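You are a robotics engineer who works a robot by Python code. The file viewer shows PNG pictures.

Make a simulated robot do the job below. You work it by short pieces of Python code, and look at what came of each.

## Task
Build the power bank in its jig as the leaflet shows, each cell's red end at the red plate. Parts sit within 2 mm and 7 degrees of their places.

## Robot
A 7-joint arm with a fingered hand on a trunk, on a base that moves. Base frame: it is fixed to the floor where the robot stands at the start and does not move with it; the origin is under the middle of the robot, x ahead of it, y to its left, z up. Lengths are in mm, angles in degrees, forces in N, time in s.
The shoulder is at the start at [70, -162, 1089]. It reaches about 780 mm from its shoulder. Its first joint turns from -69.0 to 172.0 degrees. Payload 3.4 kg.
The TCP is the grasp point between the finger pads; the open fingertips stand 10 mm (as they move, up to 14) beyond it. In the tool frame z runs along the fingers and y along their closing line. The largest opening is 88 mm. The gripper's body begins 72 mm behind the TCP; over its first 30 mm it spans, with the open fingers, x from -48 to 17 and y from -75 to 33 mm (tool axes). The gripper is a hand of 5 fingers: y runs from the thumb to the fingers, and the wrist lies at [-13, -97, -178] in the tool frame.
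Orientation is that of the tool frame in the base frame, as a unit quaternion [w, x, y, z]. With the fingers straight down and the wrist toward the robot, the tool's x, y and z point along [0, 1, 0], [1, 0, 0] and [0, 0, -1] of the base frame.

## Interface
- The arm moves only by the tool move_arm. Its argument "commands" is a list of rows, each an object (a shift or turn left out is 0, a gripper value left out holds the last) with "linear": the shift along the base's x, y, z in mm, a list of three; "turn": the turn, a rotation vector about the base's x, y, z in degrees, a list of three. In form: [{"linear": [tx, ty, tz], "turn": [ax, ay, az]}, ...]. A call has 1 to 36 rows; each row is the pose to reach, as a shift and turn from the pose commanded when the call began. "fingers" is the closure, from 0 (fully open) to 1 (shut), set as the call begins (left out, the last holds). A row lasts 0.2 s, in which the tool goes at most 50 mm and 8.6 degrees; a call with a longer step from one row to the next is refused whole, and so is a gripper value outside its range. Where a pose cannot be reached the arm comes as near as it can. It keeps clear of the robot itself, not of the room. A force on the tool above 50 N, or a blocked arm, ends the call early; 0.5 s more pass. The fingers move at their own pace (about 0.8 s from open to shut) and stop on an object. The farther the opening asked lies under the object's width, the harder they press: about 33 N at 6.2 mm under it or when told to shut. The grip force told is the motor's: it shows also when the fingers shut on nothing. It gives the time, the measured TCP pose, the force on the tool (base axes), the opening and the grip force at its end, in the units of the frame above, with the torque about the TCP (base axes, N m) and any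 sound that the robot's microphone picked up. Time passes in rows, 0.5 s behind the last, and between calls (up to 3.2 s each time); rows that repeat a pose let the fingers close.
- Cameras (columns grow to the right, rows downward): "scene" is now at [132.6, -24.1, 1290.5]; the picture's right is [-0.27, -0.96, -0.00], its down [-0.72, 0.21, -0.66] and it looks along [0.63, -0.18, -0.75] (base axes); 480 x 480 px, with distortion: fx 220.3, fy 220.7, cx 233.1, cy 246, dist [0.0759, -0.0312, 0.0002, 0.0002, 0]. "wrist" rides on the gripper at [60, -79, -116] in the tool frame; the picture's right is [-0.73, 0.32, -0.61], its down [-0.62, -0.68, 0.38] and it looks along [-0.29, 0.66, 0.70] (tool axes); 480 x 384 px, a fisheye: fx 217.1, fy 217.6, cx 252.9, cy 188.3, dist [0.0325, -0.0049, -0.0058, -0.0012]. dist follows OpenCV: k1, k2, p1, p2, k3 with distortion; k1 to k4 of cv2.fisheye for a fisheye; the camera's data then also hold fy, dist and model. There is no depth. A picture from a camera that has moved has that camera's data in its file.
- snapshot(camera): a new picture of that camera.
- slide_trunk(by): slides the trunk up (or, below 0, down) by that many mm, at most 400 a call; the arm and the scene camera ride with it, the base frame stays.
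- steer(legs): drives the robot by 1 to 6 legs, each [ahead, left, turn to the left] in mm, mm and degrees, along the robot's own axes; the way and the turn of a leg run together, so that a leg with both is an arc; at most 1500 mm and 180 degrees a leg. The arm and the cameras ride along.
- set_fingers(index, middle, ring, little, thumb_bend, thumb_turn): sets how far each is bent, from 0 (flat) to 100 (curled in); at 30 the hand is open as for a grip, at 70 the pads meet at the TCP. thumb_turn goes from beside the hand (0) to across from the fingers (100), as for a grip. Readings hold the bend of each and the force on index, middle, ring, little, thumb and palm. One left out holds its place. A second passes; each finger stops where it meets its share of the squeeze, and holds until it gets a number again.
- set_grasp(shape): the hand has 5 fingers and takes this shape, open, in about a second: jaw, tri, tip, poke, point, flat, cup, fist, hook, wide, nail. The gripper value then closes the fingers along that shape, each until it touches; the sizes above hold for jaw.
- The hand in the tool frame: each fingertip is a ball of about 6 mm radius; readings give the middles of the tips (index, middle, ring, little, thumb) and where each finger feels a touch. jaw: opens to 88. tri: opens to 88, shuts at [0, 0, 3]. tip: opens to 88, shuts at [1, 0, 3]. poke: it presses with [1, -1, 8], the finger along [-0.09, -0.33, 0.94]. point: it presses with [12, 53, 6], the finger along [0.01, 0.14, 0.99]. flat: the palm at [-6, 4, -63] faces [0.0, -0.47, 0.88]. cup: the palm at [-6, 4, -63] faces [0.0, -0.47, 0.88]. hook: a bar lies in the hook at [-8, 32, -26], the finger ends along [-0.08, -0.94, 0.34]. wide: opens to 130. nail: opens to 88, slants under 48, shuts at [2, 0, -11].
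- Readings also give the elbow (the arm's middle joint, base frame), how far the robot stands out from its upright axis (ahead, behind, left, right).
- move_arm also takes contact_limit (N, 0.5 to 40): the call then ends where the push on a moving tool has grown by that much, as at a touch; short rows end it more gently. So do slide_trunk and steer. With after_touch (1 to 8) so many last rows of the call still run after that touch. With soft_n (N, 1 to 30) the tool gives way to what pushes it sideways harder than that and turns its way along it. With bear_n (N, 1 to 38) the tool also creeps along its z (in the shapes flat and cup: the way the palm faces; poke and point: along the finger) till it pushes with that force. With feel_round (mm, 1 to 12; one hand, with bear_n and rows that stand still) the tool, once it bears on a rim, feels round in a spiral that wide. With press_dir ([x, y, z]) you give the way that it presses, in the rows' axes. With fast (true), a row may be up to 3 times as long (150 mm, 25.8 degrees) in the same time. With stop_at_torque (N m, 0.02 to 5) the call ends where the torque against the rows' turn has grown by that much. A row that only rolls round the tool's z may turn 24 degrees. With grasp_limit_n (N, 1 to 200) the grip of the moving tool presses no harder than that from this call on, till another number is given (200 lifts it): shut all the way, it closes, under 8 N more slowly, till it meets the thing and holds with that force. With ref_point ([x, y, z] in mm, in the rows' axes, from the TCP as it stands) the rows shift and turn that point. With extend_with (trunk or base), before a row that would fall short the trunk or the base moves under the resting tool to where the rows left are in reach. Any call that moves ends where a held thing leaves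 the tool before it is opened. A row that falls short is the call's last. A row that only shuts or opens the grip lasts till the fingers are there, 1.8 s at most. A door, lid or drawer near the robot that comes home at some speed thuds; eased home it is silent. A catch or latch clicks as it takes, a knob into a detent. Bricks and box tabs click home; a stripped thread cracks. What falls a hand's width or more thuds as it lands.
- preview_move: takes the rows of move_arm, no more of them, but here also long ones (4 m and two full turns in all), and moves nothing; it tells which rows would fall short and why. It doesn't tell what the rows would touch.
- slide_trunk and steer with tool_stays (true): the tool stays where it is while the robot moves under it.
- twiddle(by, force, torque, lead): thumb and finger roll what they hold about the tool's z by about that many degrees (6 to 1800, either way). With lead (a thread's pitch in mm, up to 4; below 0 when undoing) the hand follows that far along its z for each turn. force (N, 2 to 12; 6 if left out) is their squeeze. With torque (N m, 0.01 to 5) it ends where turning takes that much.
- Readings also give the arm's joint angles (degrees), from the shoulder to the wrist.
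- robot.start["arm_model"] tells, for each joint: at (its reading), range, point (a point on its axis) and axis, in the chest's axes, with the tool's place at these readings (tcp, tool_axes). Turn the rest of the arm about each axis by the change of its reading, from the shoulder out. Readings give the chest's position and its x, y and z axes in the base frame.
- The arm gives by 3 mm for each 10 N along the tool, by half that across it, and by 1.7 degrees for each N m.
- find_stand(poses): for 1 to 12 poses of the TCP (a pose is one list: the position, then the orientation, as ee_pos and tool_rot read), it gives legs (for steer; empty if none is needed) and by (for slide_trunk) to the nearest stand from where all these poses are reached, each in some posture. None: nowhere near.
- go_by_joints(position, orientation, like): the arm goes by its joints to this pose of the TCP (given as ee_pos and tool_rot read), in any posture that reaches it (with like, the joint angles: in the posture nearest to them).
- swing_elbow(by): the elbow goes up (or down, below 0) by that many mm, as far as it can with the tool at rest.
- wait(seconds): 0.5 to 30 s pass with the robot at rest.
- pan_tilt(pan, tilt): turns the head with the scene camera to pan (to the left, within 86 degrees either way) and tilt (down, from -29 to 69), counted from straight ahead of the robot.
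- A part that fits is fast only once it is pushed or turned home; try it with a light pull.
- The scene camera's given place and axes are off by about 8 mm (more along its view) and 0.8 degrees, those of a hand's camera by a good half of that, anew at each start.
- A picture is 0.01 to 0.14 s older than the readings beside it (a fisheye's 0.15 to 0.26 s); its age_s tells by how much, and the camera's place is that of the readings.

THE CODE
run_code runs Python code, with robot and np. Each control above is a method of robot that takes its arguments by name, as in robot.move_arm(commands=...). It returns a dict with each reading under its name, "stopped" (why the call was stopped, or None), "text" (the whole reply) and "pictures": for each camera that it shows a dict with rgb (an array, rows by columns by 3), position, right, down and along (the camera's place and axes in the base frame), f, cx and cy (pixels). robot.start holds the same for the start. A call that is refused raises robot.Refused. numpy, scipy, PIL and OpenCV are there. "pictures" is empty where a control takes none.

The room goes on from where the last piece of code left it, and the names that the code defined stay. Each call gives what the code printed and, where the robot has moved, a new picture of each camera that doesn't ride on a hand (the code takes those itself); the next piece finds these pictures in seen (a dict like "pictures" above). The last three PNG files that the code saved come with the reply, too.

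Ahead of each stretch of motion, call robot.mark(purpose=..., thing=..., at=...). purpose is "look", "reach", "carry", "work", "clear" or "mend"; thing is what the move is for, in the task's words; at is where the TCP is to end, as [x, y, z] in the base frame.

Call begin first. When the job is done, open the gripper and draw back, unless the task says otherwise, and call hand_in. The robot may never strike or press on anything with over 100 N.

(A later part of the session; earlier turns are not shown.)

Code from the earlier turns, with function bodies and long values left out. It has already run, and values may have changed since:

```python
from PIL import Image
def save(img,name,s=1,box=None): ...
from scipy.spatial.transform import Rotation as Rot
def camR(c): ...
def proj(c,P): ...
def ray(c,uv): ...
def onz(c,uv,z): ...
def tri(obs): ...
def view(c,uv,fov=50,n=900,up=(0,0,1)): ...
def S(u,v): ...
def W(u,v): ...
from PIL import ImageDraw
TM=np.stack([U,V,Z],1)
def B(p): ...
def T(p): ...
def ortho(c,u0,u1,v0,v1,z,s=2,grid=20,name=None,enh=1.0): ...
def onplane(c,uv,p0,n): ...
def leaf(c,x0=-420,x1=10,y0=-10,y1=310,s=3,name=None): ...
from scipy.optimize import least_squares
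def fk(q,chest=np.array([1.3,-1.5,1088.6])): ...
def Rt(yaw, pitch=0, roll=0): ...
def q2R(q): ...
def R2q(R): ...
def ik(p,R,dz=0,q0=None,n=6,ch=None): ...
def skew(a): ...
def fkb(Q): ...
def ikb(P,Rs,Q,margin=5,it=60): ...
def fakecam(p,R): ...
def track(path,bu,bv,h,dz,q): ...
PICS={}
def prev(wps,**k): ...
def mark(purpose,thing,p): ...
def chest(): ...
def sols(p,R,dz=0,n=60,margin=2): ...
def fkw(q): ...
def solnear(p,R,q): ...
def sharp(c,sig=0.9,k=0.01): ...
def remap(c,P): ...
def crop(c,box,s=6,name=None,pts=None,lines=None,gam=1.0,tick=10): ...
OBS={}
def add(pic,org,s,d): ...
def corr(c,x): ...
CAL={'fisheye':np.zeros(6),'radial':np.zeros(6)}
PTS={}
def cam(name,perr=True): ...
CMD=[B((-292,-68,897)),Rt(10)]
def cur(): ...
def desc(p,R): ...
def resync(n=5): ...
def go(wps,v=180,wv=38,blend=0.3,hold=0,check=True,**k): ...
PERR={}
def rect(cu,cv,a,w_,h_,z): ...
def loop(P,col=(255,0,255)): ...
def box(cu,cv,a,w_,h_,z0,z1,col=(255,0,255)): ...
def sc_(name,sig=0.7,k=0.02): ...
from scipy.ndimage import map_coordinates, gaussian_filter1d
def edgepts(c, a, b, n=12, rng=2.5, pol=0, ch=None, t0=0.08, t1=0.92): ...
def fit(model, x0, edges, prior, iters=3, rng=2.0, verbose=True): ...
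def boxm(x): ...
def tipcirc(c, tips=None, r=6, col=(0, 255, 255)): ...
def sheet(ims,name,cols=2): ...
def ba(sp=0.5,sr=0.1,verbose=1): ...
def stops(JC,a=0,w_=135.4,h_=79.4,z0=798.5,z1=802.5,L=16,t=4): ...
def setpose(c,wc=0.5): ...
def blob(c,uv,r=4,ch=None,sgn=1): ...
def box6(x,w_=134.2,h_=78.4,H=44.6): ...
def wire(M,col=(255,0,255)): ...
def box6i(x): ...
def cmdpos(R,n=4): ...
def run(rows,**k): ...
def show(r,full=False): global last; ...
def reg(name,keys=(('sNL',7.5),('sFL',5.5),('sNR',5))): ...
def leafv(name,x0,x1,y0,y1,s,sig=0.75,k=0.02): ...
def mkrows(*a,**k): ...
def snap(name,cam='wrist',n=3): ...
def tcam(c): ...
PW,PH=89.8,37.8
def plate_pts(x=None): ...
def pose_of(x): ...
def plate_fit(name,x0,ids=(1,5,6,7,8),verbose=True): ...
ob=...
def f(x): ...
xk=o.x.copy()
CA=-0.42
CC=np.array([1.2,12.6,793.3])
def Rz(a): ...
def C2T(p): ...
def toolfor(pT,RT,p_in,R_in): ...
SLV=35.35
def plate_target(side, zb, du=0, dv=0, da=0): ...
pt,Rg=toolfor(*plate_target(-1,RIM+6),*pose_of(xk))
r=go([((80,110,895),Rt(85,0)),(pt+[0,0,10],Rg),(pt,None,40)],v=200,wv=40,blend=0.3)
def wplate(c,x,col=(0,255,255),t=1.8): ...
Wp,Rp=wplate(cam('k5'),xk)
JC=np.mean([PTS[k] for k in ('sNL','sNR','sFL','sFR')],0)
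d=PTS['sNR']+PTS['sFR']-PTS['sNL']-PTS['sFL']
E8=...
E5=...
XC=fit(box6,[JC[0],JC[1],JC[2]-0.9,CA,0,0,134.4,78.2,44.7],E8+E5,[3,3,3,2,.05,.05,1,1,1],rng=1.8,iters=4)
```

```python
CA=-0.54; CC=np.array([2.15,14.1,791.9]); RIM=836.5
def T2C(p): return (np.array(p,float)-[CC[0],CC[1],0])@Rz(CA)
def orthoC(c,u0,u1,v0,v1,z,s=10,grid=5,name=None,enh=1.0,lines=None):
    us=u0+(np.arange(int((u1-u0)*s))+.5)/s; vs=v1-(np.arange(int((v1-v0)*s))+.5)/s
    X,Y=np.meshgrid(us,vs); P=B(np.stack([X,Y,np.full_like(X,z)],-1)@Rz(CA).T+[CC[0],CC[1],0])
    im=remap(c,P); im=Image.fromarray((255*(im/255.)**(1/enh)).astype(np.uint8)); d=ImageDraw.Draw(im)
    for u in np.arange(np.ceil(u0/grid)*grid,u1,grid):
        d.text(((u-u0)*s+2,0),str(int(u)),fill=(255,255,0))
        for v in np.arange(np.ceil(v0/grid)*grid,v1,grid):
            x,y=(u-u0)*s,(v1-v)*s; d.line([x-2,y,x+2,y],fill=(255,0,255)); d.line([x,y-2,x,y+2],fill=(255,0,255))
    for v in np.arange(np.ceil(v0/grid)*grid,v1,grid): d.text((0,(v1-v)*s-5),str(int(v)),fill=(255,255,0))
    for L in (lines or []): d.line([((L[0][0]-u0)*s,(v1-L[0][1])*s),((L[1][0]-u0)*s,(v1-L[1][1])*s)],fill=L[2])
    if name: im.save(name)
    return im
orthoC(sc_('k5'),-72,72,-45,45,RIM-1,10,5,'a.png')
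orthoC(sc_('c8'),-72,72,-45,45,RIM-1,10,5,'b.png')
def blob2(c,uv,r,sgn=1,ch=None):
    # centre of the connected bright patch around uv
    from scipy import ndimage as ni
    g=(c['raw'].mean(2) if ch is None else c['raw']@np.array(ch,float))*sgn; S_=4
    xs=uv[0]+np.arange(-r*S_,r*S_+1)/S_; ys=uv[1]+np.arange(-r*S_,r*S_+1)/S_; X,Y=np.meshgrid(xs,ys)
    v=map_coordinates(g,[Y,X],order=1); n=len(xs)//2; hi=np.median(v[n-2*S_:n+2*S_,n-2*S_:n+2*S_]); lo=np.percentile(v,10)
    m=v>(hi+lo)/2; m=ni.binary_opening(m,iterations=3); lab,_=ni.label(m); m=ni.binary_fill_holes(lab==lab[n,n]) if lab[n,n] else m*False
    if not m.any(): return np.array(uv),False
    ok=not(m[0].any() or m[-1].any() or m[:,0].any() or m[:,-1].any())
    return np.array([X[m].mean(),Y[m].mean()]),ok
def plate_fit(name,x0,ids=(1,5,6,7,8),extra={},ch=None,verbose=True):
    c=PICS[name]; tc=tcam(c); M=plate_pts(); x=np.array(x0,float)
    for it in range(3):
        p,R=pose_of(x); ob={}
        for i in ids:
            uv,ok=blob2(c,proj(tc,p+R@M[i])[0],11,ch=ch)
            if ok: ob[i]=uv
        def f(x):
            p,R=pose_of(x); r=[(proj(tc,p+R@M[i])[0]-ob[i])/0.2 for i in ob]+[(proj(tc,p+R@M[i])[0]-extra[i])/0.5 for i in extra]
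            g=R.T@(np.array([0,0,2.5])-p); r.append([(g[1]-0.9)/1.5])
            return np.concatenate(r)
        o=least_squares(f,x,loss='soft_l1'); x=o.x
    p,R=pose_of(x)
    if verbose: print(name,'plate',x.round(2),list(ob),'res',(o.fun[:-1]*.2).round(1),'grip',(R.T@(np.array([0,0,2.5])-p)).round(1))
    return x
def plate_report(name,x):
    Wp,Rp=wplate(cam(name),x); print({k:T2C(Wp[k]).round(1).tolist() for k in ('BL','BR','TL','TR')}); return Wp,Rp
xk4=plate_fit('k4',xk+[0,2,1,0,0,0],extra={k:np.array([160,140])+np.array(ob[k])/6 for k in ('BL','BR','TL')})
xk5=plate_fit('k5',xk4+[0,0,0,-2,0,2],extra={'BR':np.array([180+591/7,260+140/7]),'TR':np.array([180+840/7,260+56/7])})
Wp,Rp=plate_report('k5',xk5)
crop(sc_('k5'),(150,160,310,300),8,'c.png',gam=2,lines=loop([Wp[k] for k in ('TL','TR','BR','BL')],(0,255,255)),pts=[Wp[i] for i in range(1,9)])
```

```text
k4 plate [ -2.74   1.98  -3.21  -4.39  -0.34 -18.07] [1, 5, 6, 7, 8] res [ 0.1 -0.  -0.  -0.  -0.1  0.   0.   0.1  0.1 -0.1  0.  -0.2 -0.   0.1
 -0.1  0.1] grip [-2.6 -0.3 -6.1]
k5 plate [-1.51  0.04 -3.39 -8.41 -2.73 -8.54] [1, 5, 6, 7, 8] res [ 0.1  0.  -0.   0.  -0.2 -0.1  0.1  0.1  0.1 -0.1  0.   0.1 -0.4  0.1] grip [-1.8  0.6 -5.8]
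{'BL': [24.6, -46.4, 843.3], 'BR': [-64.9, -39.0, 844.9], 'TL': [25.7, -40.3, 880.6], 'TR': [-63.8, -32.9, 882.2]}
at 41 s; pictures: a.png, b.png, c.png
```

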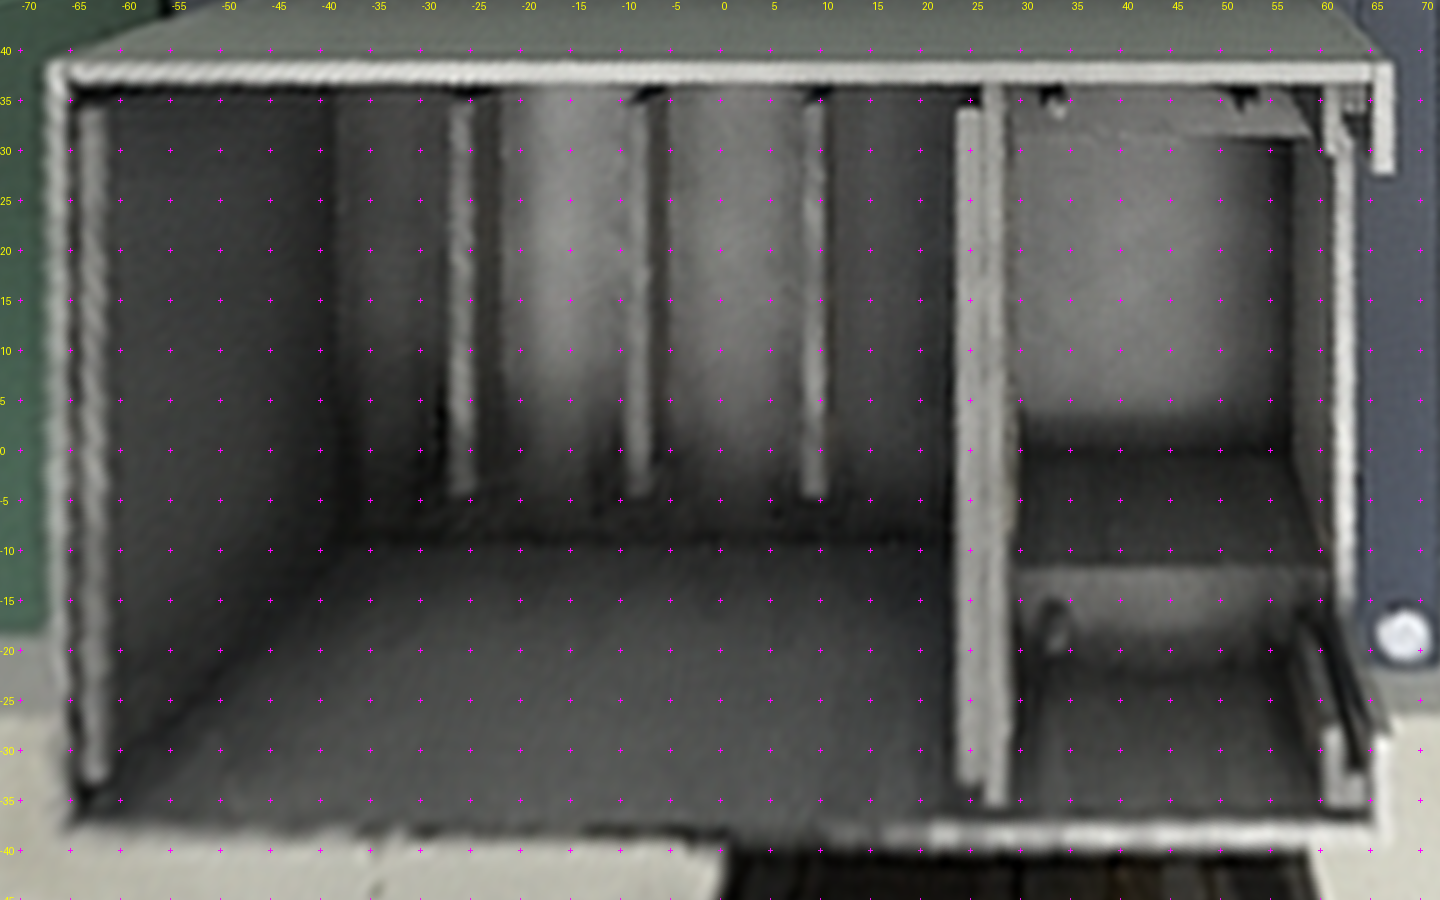

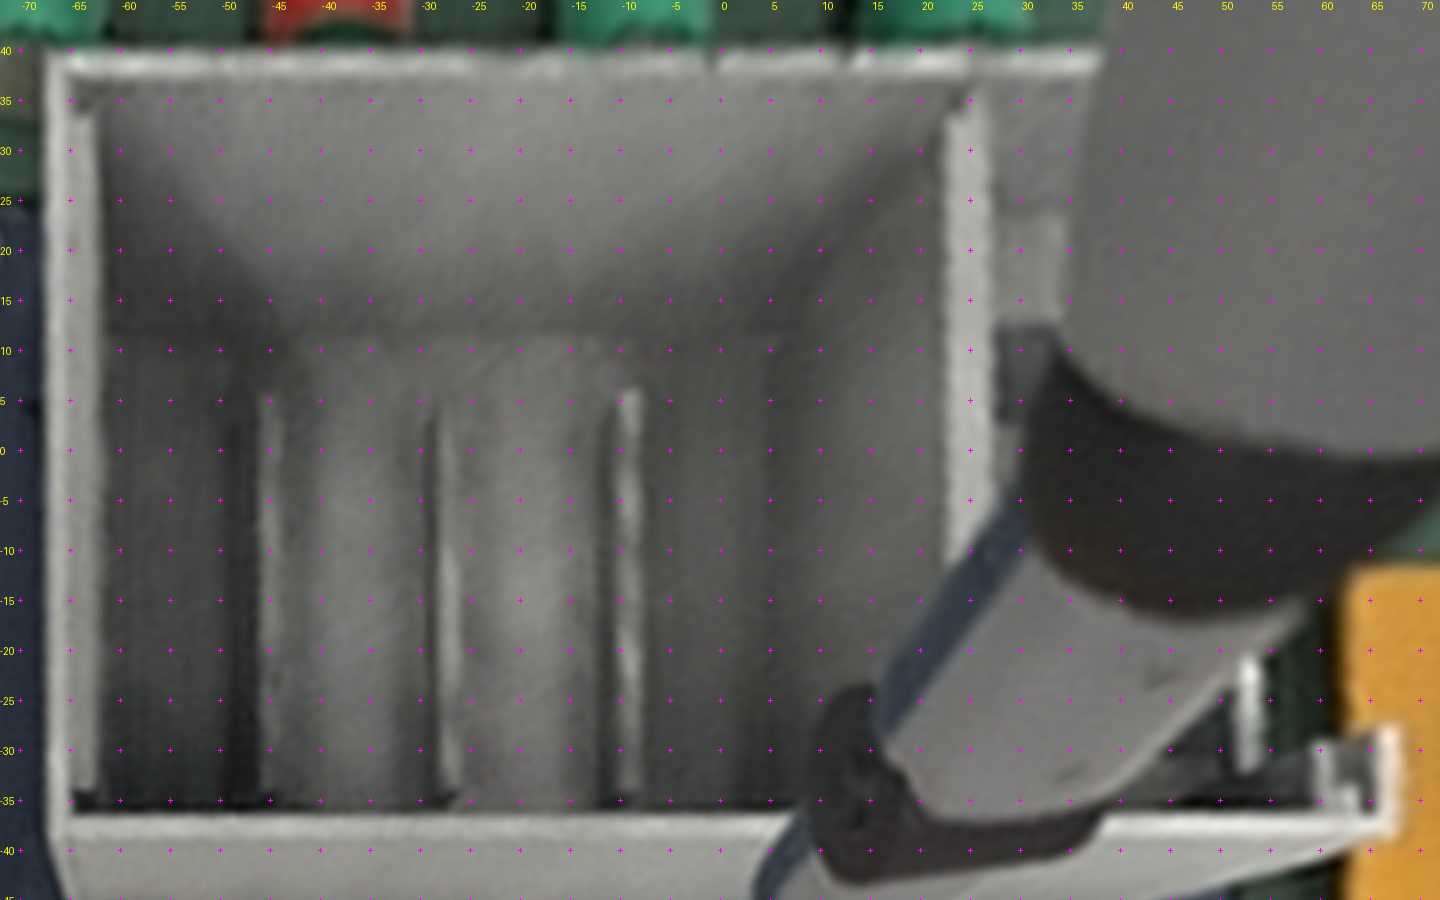

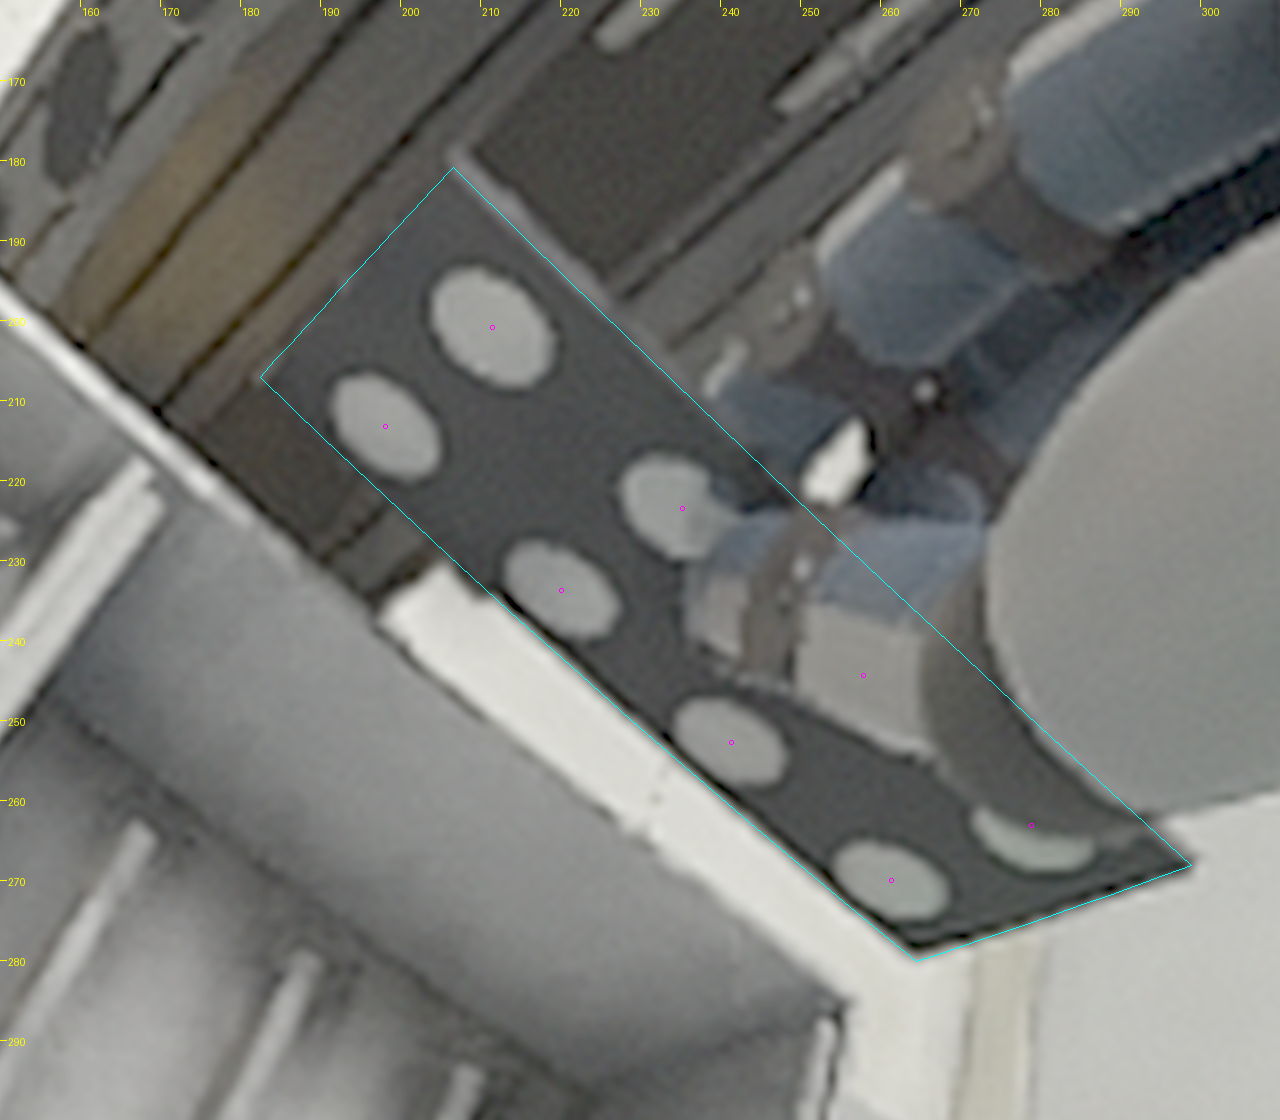

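```python
XC=np.array([CC[0],CC[1],CC[2],CA,0,0,134.0,78.0,44.6]); CM=box6(XC)
for n,(sx,sy) in dict(NL=(-1,-1),NR=(1,-1),FR=(1,1),FL=(-1,1)).items(): CM['i'+n]=C2T([sx*64.7,sy*36.7,RIM])
def blobc(c,P,rad,**k):
    uv=proj(c,B([P]))[0]; r_=rad*217/np.linalg.norm(B(P)-c['position']); return uv,r_
def register(name,edges,screws=(),pts={},verbose=True):
    c=PICS[name]; e0=np.zeros(6); sob={}
    for k in screws:
        uv,r_=blobc(cam(name,False),PTS[k],3.6); u2,ok=blob2(c,blob(c,uv,r_+3),int(r_+4))
        if ok and np.linalg.norm(u2-uv)<6: sob[k]=u2
    sob.update(pts); ed=[]
    for it in range(4):
        if it>0 or not sob:
            cc=corr(c,CAL['fisheye']+e0); ed=[]
            for e in edges:
                o=dict(rng=1.6 if (sob or it>1) else 3); o.update(e[2] if len(e)>2 else {}); A,Bq=CM[e[0]],CM[e[1]]
                for t,uv,nn,g in edgepts(cc,A,Bq,**o): ed.append((A+(Bq-A)*t,uv,nn))
        EP=np.array([x[0] for x in ed]).reshape(-1,3); EU=np.array([x[1] for x in ed]).reshape(-1,2); EN=np.array([x[2] for x in ed]).reshape(-1,2)
        def f(e):
            cc=corr(c,CAL['fisheye']+e); r=[e[:3]/0.9,e[3:]/0.13]
            for k in sob: r.append((proj(cc,B(PTS[k]))[0]-sob[k])/0.3)
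            if len(ed): r.append(((proj(cc,B(EP))-EU)*EN).sum(1)/0.7)
            return np.concatenate(r)
        o=least_squares(f,e0,loss='soft_l1'); e0=o.x
    PERR[name]=e0
    if verbose: print(name,'reg',e0.round(2),list(sob),'n',len(ed),'rms',np.sqrt(np.mean(o.fun[6:]**2)).round(2),'tool',desc(*truetool(name)))
    return e0
def truetool(name):
    cc=cam(name); tc=tcam(PICS[name]); Rw=camR(cc).T@camR(tc); return cc['position']-Rw@tc['position'],Rw
G180=[e[1:] for e in E5]+[('iNL','iNR',dict(t0=0.03,t1=0.9,n=20)),('iFL','iFR',dict(t0=0.05,t1=0.65))]
register('k5',G180,('sNR','sFR'))
def movefor(name,x,pT,RT):
    # command that brings the held part (pose x in the hand, picture name) to pT,RT
    p,R=pose_of(x) if len(x)==6 else x
    pw,Rw=truetool(name); pt,Rg=toolfor(pT,RT,p,R); dR=Rg@Rw.T
    return T(CMD[0]+B(pt)-pw),dR@CMD[1]
pt,Rg=movefor('k5',xk5,*plate_target(-1,RIM+2,du=0.7,dv=2.5)); print(desc(B(pt),Rg))
r=go([(pt,Rg)],v=20,wv=12,blend=0.2); print(r['fingertips'])
c=snap('k6'); register('k6',G180,('sNR','sFR'))
xk6=plate_fit('k6',xk5); Wp,Rp=plate_report('k6',xk6)
crop(sc_('k6'),(120,160,320,320),6.5,'a.png',gam=1.6,lines=wire(CM)+loop([Wp[k] for k in ('TL','TR','BR','BL')],(0,255,255)),pts=[Wp[i] for i in range(1,9)])
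```

```text
k5 reg [ 0.14 -0.19  0.31  0.09  0.05 -0.02] ['sNR', 'sFR'] n 87 rms 0.57 tool [-15.8 -23.3 878.3] yaw -176.4 p -17.9 r -1.0
[-16.  -17.1 872.1] yaw -171.7 p -9.0 r 1.4
t 42.4 [-15.7 -17.4 871.4] yaw -172.1 p -9.4 r 1.4 F [-0.  -0.4  0.2] gap 0.1 gf 19.5 ff [8.2, 9.5, 0.0, 0.1, 17.8, 0.1] q [34, 58, -87, 89, -78, 70, 51]
    touch: [[8.1, 1.8, 2.9], [-7.4, 0.9, 1.9], -, -, [0.1, -1.1, 2.2]]
[[6.9, 4.8, 3.1], [-7.6, 3.4, 2.9], [-21.7, -3.7, -54.8], [-31.5, -5.5, -58.8], [0.6, -4.7, 0.8]]
k6 cam-implied tool [-16.5 -17.9 872.3] yaw -171.9 p -9.3 r 1.4 | cmd [-16.1 -17.1 872.1] yaw -171.7 p -9.0 r 1.4
k6 reg [ 0.19 -0.33  0.13  0.03 -0.02  0.07] ['sNR', 'sFR'] n 77 rms 0.44 tool [-16.1 -17.9 872.1] yaw -172.0 p -9.3 r 1.3
k6 plate [ -2.03   0.39  -2.89  -6.51  -3.08 -10.2 ] [1, 5, 6, 7, 8] res [-0.   0.  -0.1 -0.   0.1  0.   0.  -0.  -0.   0. ] grip [-2.3  0.3 -5.3]
{'BL': [24.4, -30.4, 836.6], 'BR': [-65.4, -32.9, 837.7], 'TL': [24.9, -31.1, 874.4], 'TR': [-64.9, -33.7, 875.5]}
at 42 s; pictures: scene, a.png
```

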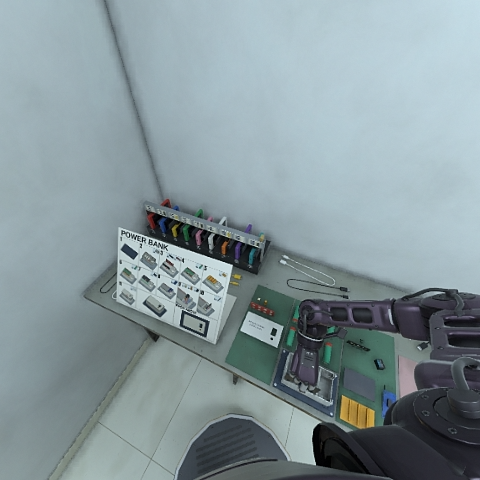

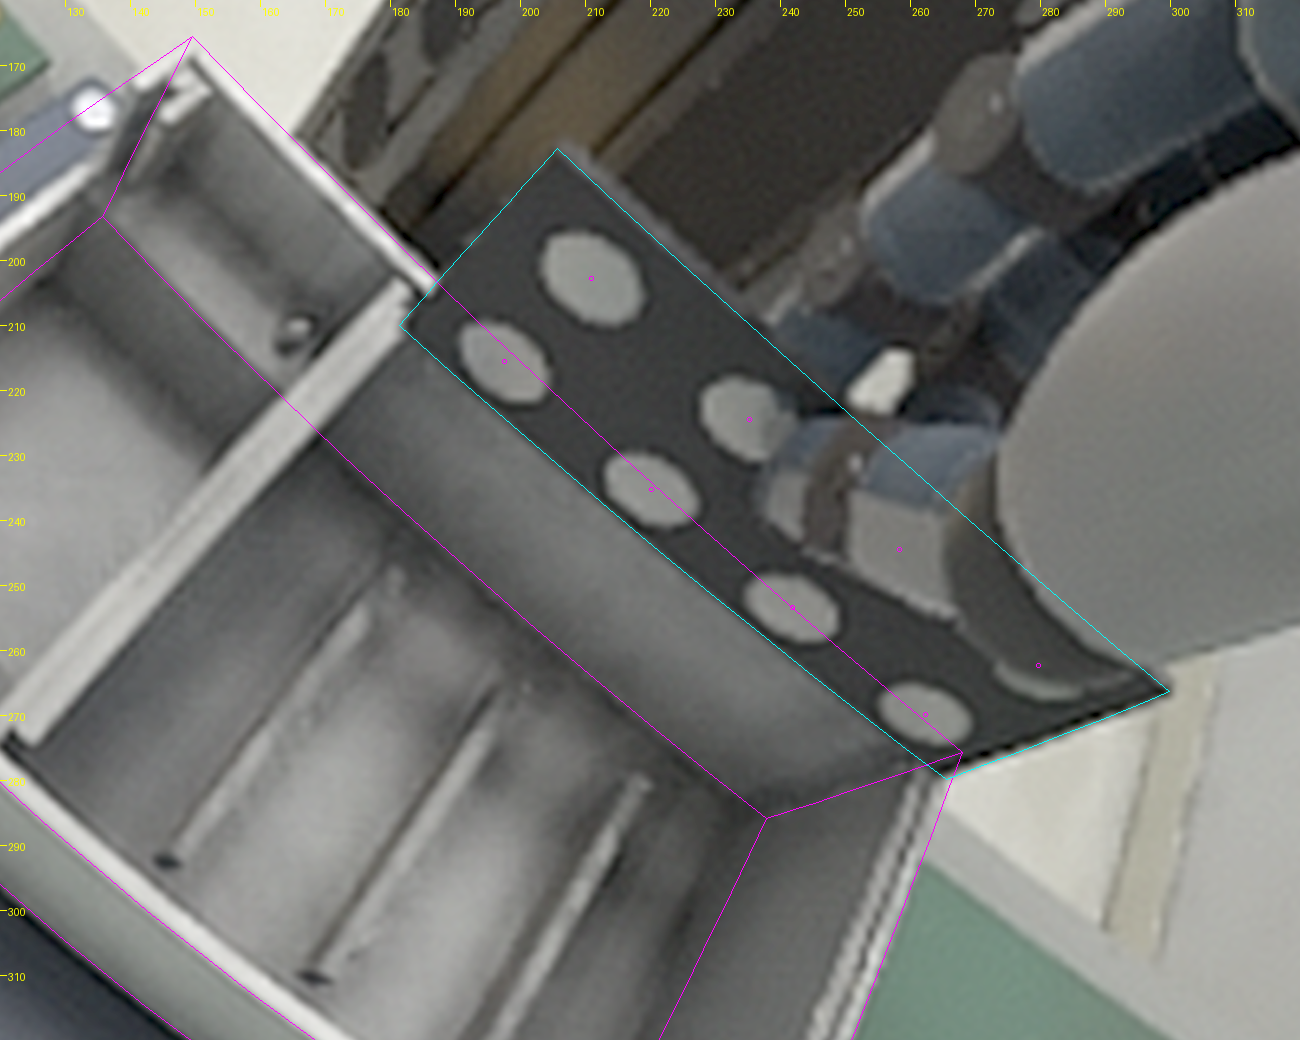

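```python
PH=37.5
w1=movefor('k6',xk6,*plate_target(-1,RIM+0.8,du=0.8,dv=2.0))
w2=movefor('k6',xk6,*plate_target(-1,RIM-1.2,du=0.8,dv=2.0))
w3=movefor('k6',xk6,*plate_target(-1,RIM-1.4,du=0.1,dv=-0.7))
w4=movefor('k6',xk6,*plate_target(-1,RIM-9,du=0.1,dv=-0.5))
r=go([w1,w2,w3,w4],v=7,wv=4,blend=0,contact_limit=3); print(r['fingertips'])
c=snap('k7'); register('k7',G180,('sNR','sFR'))
xk7=plate_fit('k7',xk6); Wp,Rp=plate_report('k7',xk7)
crop(sc_('k7'),(120,160,320,320),6.5,'a.png',gam=1.6,lines=wire(CM)+loop([Wp[k] for k in ('TL','TR','BR','BL')],(0,255,255)),pts=[Wp[i] for i in range(1,9)])
```

```text
t 45.5 [-15.2 -20.1 865.2] yaw -173.2 p -10.4 r 2.1 F [-0.9 -0.9  1.5] gap 0.1 gf 19.8 ff [9.3, 9.0, 0.0, 0.0, 18.2, 0.1] q [33, 57, -87, 86, -76, 70, 50]
    touch: [[6.0, 1.3, 1.6], [-8.3, 0.0, 2.2], -, -, [-0.7, -1.9, 2.2]]
    stopped in row 12: the force on the tool changed by as much as was asked; the commanded pose now lies on the row's line, as far along as the tool got
    cmd [-15.4 -19.8 864.7] yaw -173.3 p -10.2 r 1.9
[[6.5, 3.5, 1.7], [-9.1, 1.8, 3.2], [-21.7, -3.7, -54.8], [-31.5, -5.5, -58.8], [-0.8, -6.1, 1.3]]
k7 cam-implied tool [-15.4 -21.4 865.8] yaw -173.3 p -10.4 r 2.0 | cmd [-15.4 -19.8 864.7] yaw -173.3 p -10.2 r 1.9
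k7 reg [ 0.18  0.12 -0.31  0.07  0.04  0.03] ['sNR', 'sFR'] n 80 rms 0.39 tool [-15.5 -20.2 865.5] yaw -173.3 p -10.3 r 2.1
k7 plate [-3.37 -0.29 -3.24 -6.94  2.94 -9.36] [1, 5, 6, 7, 8] res [ 0.   0.  -0.1  0.   0.1 -0.1 -0.  -0.1  0.   0.1] grip [-3.1  0.8 -5.8]
{'BL': [27.8, -33.7, 836.1], 'BR': [-61.4, -35.2, 826.4], 'TL': [23.8, -33.3, 873.4], 'TR': [-65.5, -34.8, 863.6]}
at 46 s; pictures: scene, a.png
```

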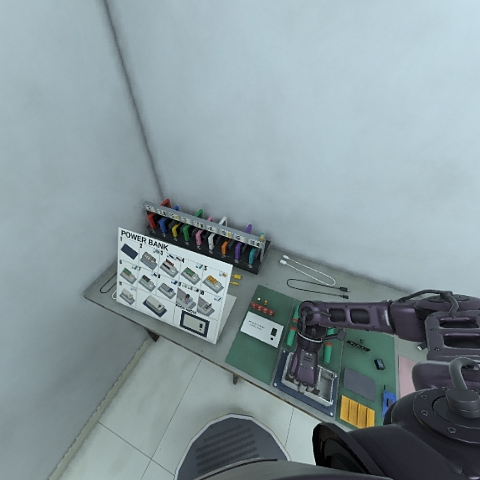

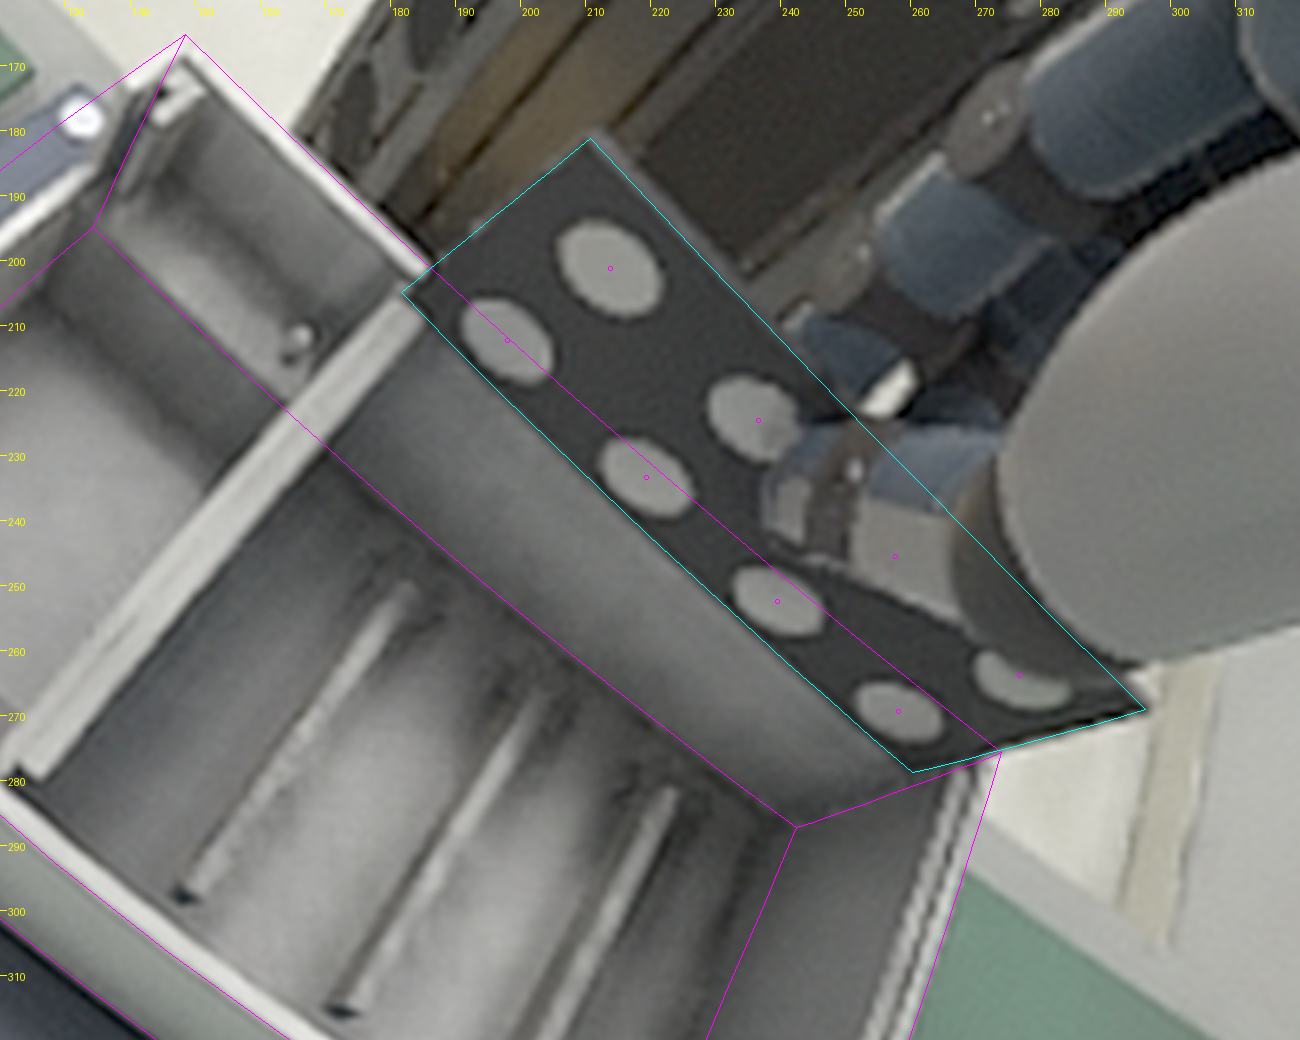

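```python
def plate_t(side,uR,zR,roll,dv=0):
    # pose from the bottom corner at the divider (u,z); roll>0: the left end lower
    Rr=Rot.from_euler('y',-roll,degrees=True).as_matrix()@Rz(180 if side<0 else 0)
    corner=np.array([side*PW/2,0,-PH]); pC=np.array([uR,side*(SLV-0.9)+dv,zR])-Rr@corner
    return C2T(pC),Rz(CA)@Rr
mark('mend','black plate',T(CMD[0])-[0,0,10])
w1=movefor('k7',xk7,*plate_t(-1,27.0,836.9,3.0,dv=-0.3))
w2=movefor('k7',xk7,*plate_t(-1,24.4,836.9,2.5,dv=-0.8))
w3=movefor('k7',xk7,*plate_t(-1,24.6,832.5,1.2,dv=-0.8))
w4=movefor('k7',xk7,*plate_t(-1,25.2,826,0,dv=-0.5))
r=go([w1,w2,w3,w4],v=7,wv=5,blend=0,contact_limit=4); print(r['fingertips'])
c=snap('k8'); register('k8',G180,('sNR','sFR'))
xk8=plate_fit('k8',xk7); Wp,Rp=plate_report('k8',xk8)
crop(sc_('k8'),(120,160,320,320),6.5,'a.png',gam=1.6,lines=wire(CM)+loop([Wp[k] for k in ('TL','TR','BR','BL')],(0,255,255)),pts=[Wp[i] for i in range(1,9)])
```

```text
t 49.0 [-14.1 -20.9 860. ] yaw -174.3 p -8.9 r -3.8 F [0.8 0.6 0.5] gap 0.1 gf 20.0 ff [8.6, 9.0, 0.0, 0.1, 17.9, 0.0] q [30, 59, -86, 88, -75, 65, 44]
    touch: [[6.2, 0.6, 1.8], [-7.2, -0.1, 3.1], -, -, [-1.1, -2.1, 2.1]]
[[6.5, 3.5, 1.7], [-7.8, 3.1, 2.7], [-21.7, -3.7, -54.8], [-31.5, -5.5, -58.8], [-0.8, -6.1, 1.3]]
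k8 cam-implied tool [-14.9 -21.1 861.3] yaw -174.4 p -8.8 r -3.9 | cmd [-14.6 -20.7 859.3] yaw -174.2 p -8.9 r -4.1
k8 reg [-0.12 -0.68  0.68  0.    0.03  0.09] ['sNR', 'sFR'] n 83 rms 0.45 tool [-14.  -21.8 860.3] yaw -174.3 p -8.8 r -3.9
k8 plate [ -2.79   0.25  -2.82  -5.99   1.1  -11.08] [1, 5, 6, 7, 8] res [ 0.   0.  -0.   0.  -0.  -0.1  0.1 -0.1 -0.1  0.1] grip [-2.7  0.5 -5.4]
{'BL': [25.1, -34.5, 824.3], 'BR': [-64.6, -35.3, 827.4], 'TL': [26.4, -35.7, 861.8], 'TR': [-63.3, -36.6, 864.8]}
at 49 s; pictures: scene, a.png
```

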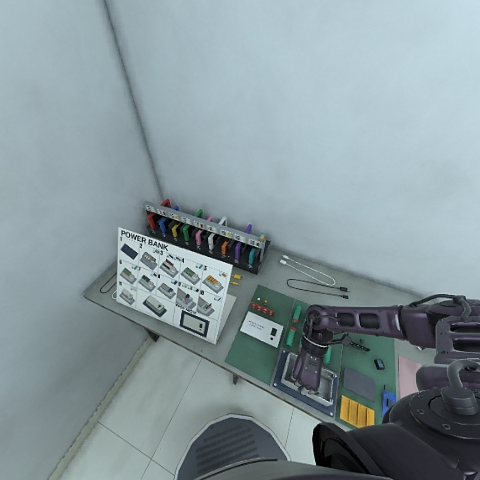

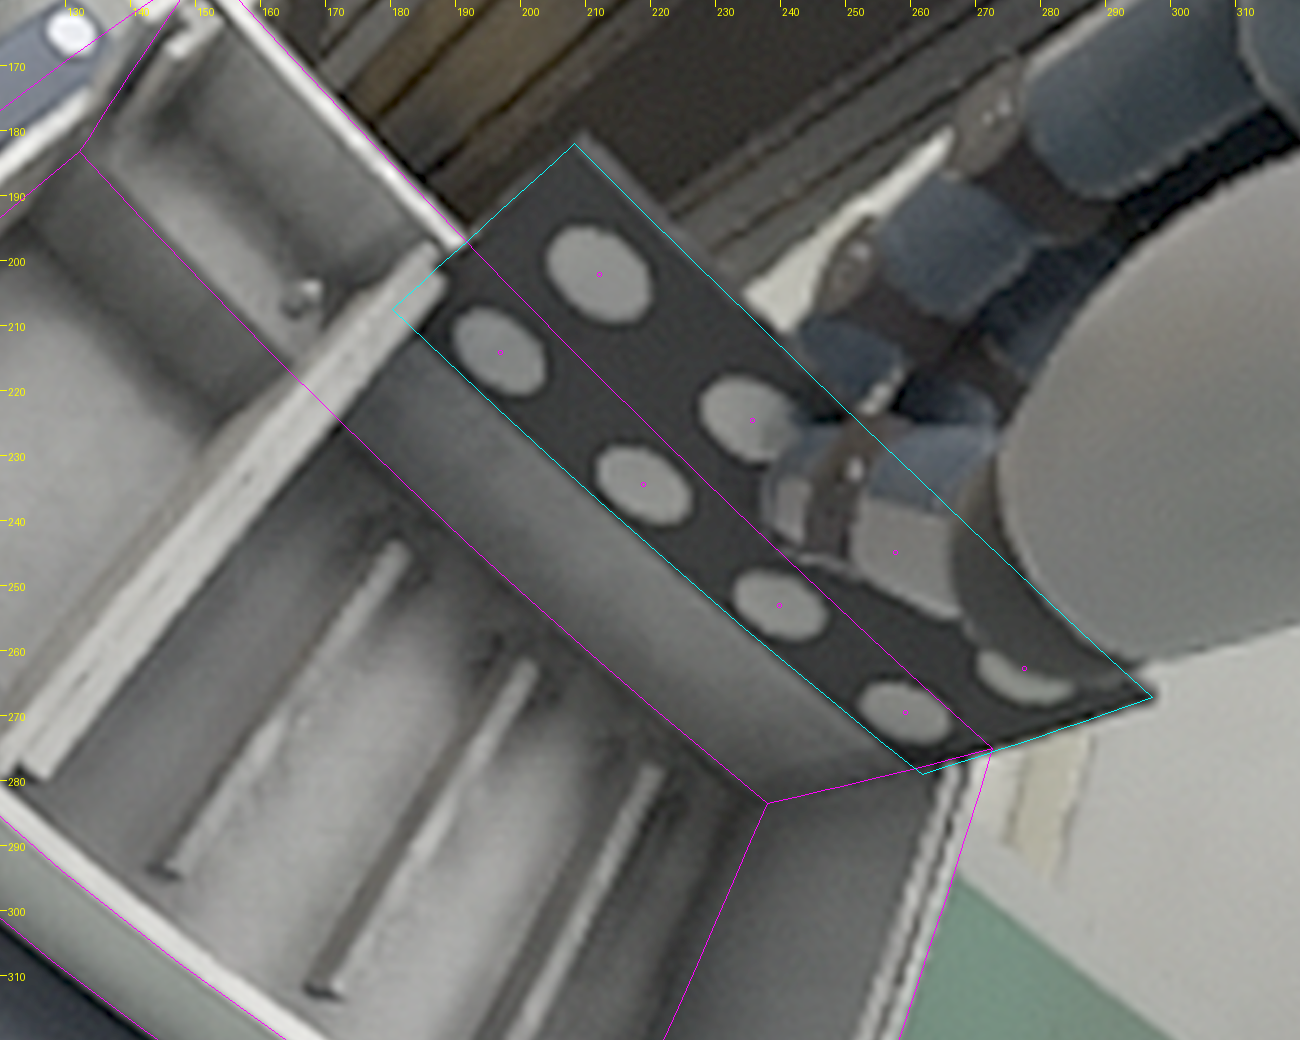

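```python
mark('carry','black plate',T(CMD[0])-[0,0,14])
w1=movefor('k8',xk8,*plate_target(-1,821,dv=-0.2))
w2=movefor('k8',xk8,*plate_target(-1,811.5,dv=-0.2))
print(desc(B(w2[0]),w2[1]))
r=go([w1,w2],v=15,wv=6,blend=0,contact_limit=5); print(r['fingertips'])
if r['stopped'] is None:
    r=run([{}],fingers=0.72); print(r['fingertips'])
c=snap('k9'); register('k9',G180,('sNR','sFR'))
crop(sc_('k9'),(120,140,330,320),6,'a.png',gam=1.6,lines=wire(CM)+tipcirc(PICS['k9']))
```

```text
[-15.6 -19.4 845.1] yaw -174.8 p -11.0 r -2.4
t 50.7 [-15.5 -21.1 845.3] yaw -174.9 p -11.2 r -2.7 F [ 0.5 -0.4  1.6] gap 0.1 gf 19.9 ff [8.5, 10.3, 0.1, 0.0, 17.9, 0.0] q [30, 55, -85, 80, -72, 68, 41]
    touch: [[9.4, 2.7, 3.0], [-6.8, 0.2, 2.4], -, -, [-0.5, -1.9, 1.9]]
[[8.8, 5.0, 2.9], [-7.8, 3.1, 2.7], [-21.7, -3.7, -54.8], [-31.5, -5.5, -58.8], [-0.8, -6.1, 1.3]]
t 52.0 [-15.6 -20.8 845. ] yaw -174.9 p -11.0 r -2.8 F [ 0.  -0.3  0.7] gap 24.0 gf 0.1 ff [0.1, 0.1, 0.0, 0.0, 0.1, 0.1] q [30, 55, -85, 80, -72, 68, 41]
    mean force: [-0.4, -0.08, 0.32]
[[8.2, 18.8, 3.0], [-6.7, 19.2, 2.4], [-21.3, -6.5, -48.9], [-30.0, -6.2, -55.3], [0.4, -18.5, 2.4]]
k9 cam-implied tool [-16.5 -20.  844.3] yaw -174.9 p -11.1 r -2.6 | cmd [-15.6 -19.4 845.1] yaw -174.8 p -11.0 r -2.4
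k9 reg [ 0.05 -0.29 -0.13  0.1   0.09  0.01] ['sFR'] n 90 rms 0.38 tool [-15.8 -20.2 844.7] yaw -174.9 p -10.9 r -2.7
at 52 s; pictures: scene, a.png
```

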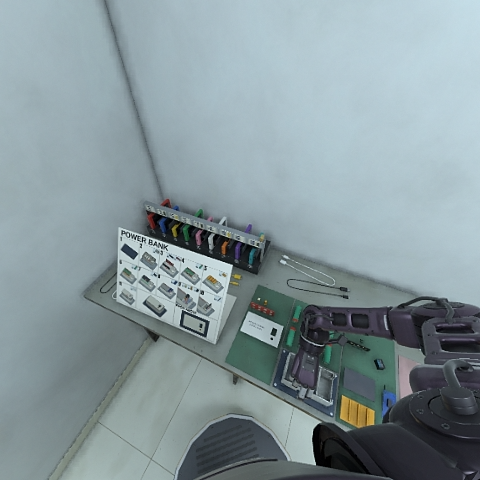

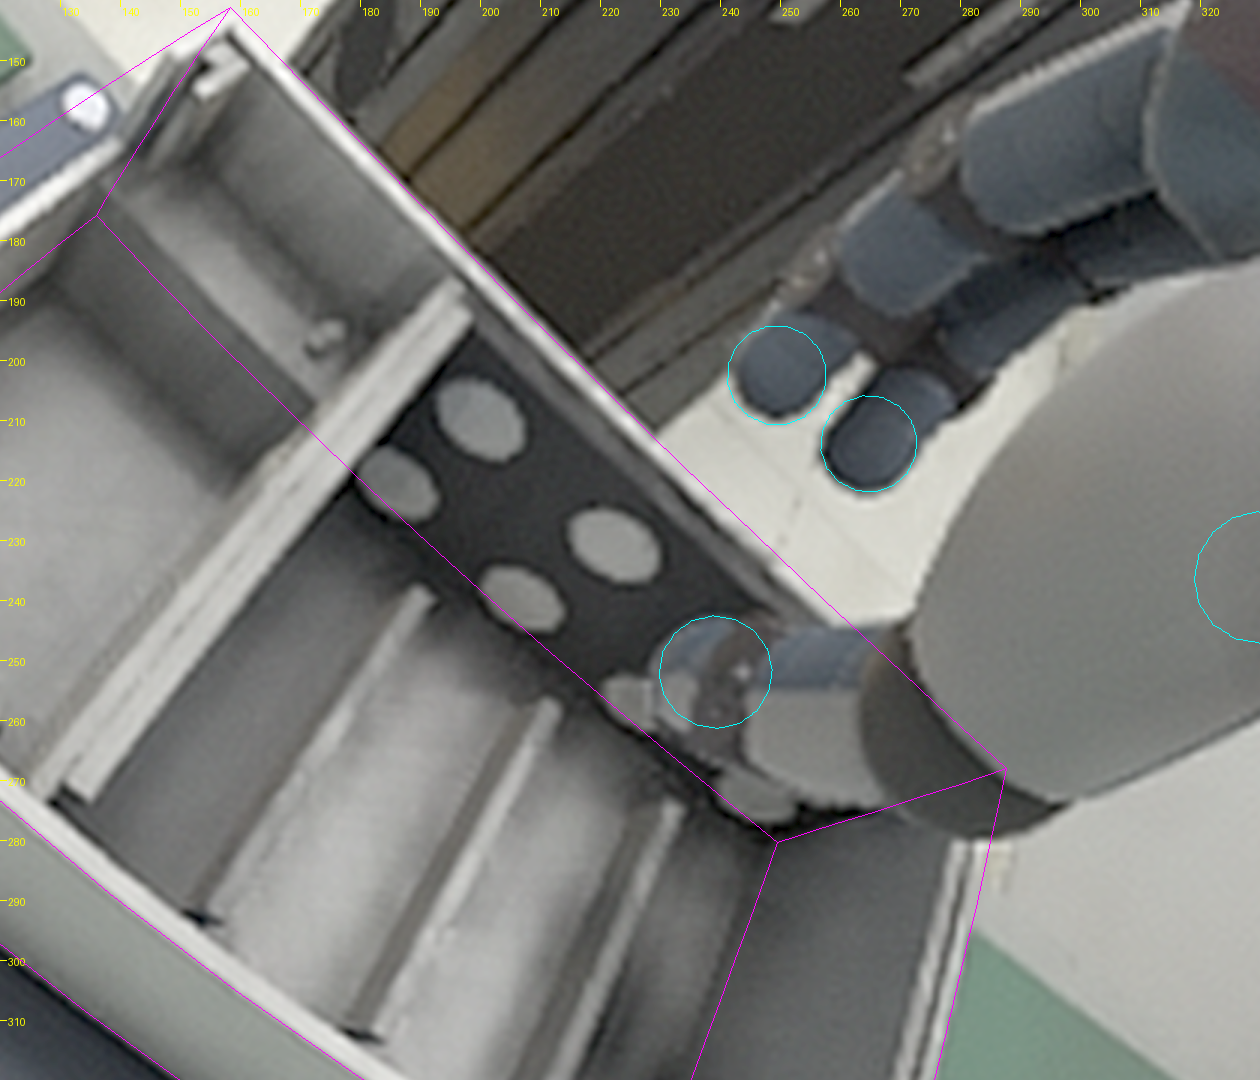

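```python
c=cam('k9')
def onCv(c,uv,v): return T2C(T(onplane(c,uv,B(C2T([0,v,0])),TM@Rz(CA)@[0,1,0])[0]))
def onCu(c,uv,u): return T2C(T(onplane(c,uv,B(C2T([u,0,0])),TM@Rz(CA)@[1,0,0])[0]))
def onCz(c,uv,z): return T2C(T(onz(c,uv,z)[0]))
for uv in [(200,209.5),(222.5,230.5),(207,239.5)]:
    u,ok=blob2(PICS['k9'],uv,11); print(ok,[onCv(c,u,v).round(1) for v in (-34.0,-34.6)])
def elev(c,v,u0,u1,z0,z1,s=12,grid=5,enh=1.5,axis='v'):
    us=u0+(np.arange(int((u1-u0)*s))+.5)/s; zs=z1-(np.arange(int((z1-z0)*s))+.5)/s
    X,Y=np.meshgrid(us,zs); P=np.stack([X,np.full_like(X,v),Y] if axis=='v' else [np.full_like(X,v),X,Y],-1)
    im=remap(c,B(P@Rz(CA).T+[CC[0],CC[1],0])); im=Image.fromarray((255*(im/255.)**(1/enh)).astype(np.uint8)); d=ImageDraw.Draw(im)
    for u in np.arange(np.ceil(u0/grid)*grid,u1,grid):
        d.text(((u-u0)*s+2,0),str(int(u)),fill=(255,255,0))
        for z in np.arange(np.ceil(z0/grid)*grid,z1,grid):
            x,y=(u-u0)*s,(z1-z)*s; d.line([x-2,y,x+2,y],fill=(255,0,255)); d.line([x,y-2,x,y+2],fill=(255,0,255))
    for z in np.arange(np.ceil(z0/grid)*grid,z1,grid): d.text((0,(z1-z)*s-5),str(int(z)),fill=(255,255,0))
    return im
sheet([elev(sc_('k9'),-34.4,-70,35,785,845,enh=2),elev(sc_('k8'),-36.7,-70,35,785,845,enh=2)],'a.png',1)
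```

```text
True [array([ 13.7, -34. , 823.9]), array([ 13.6, -34.6, 823.2])]
True [array([ -8.2, -34. , 823.8]), array([ -8.5, -34.6, 823.1])]
True [array([ -8.3, -34. , 803.7]), array([ -8.5, -34.6, 802.9])]
at 52 s; pictures: a.png
```

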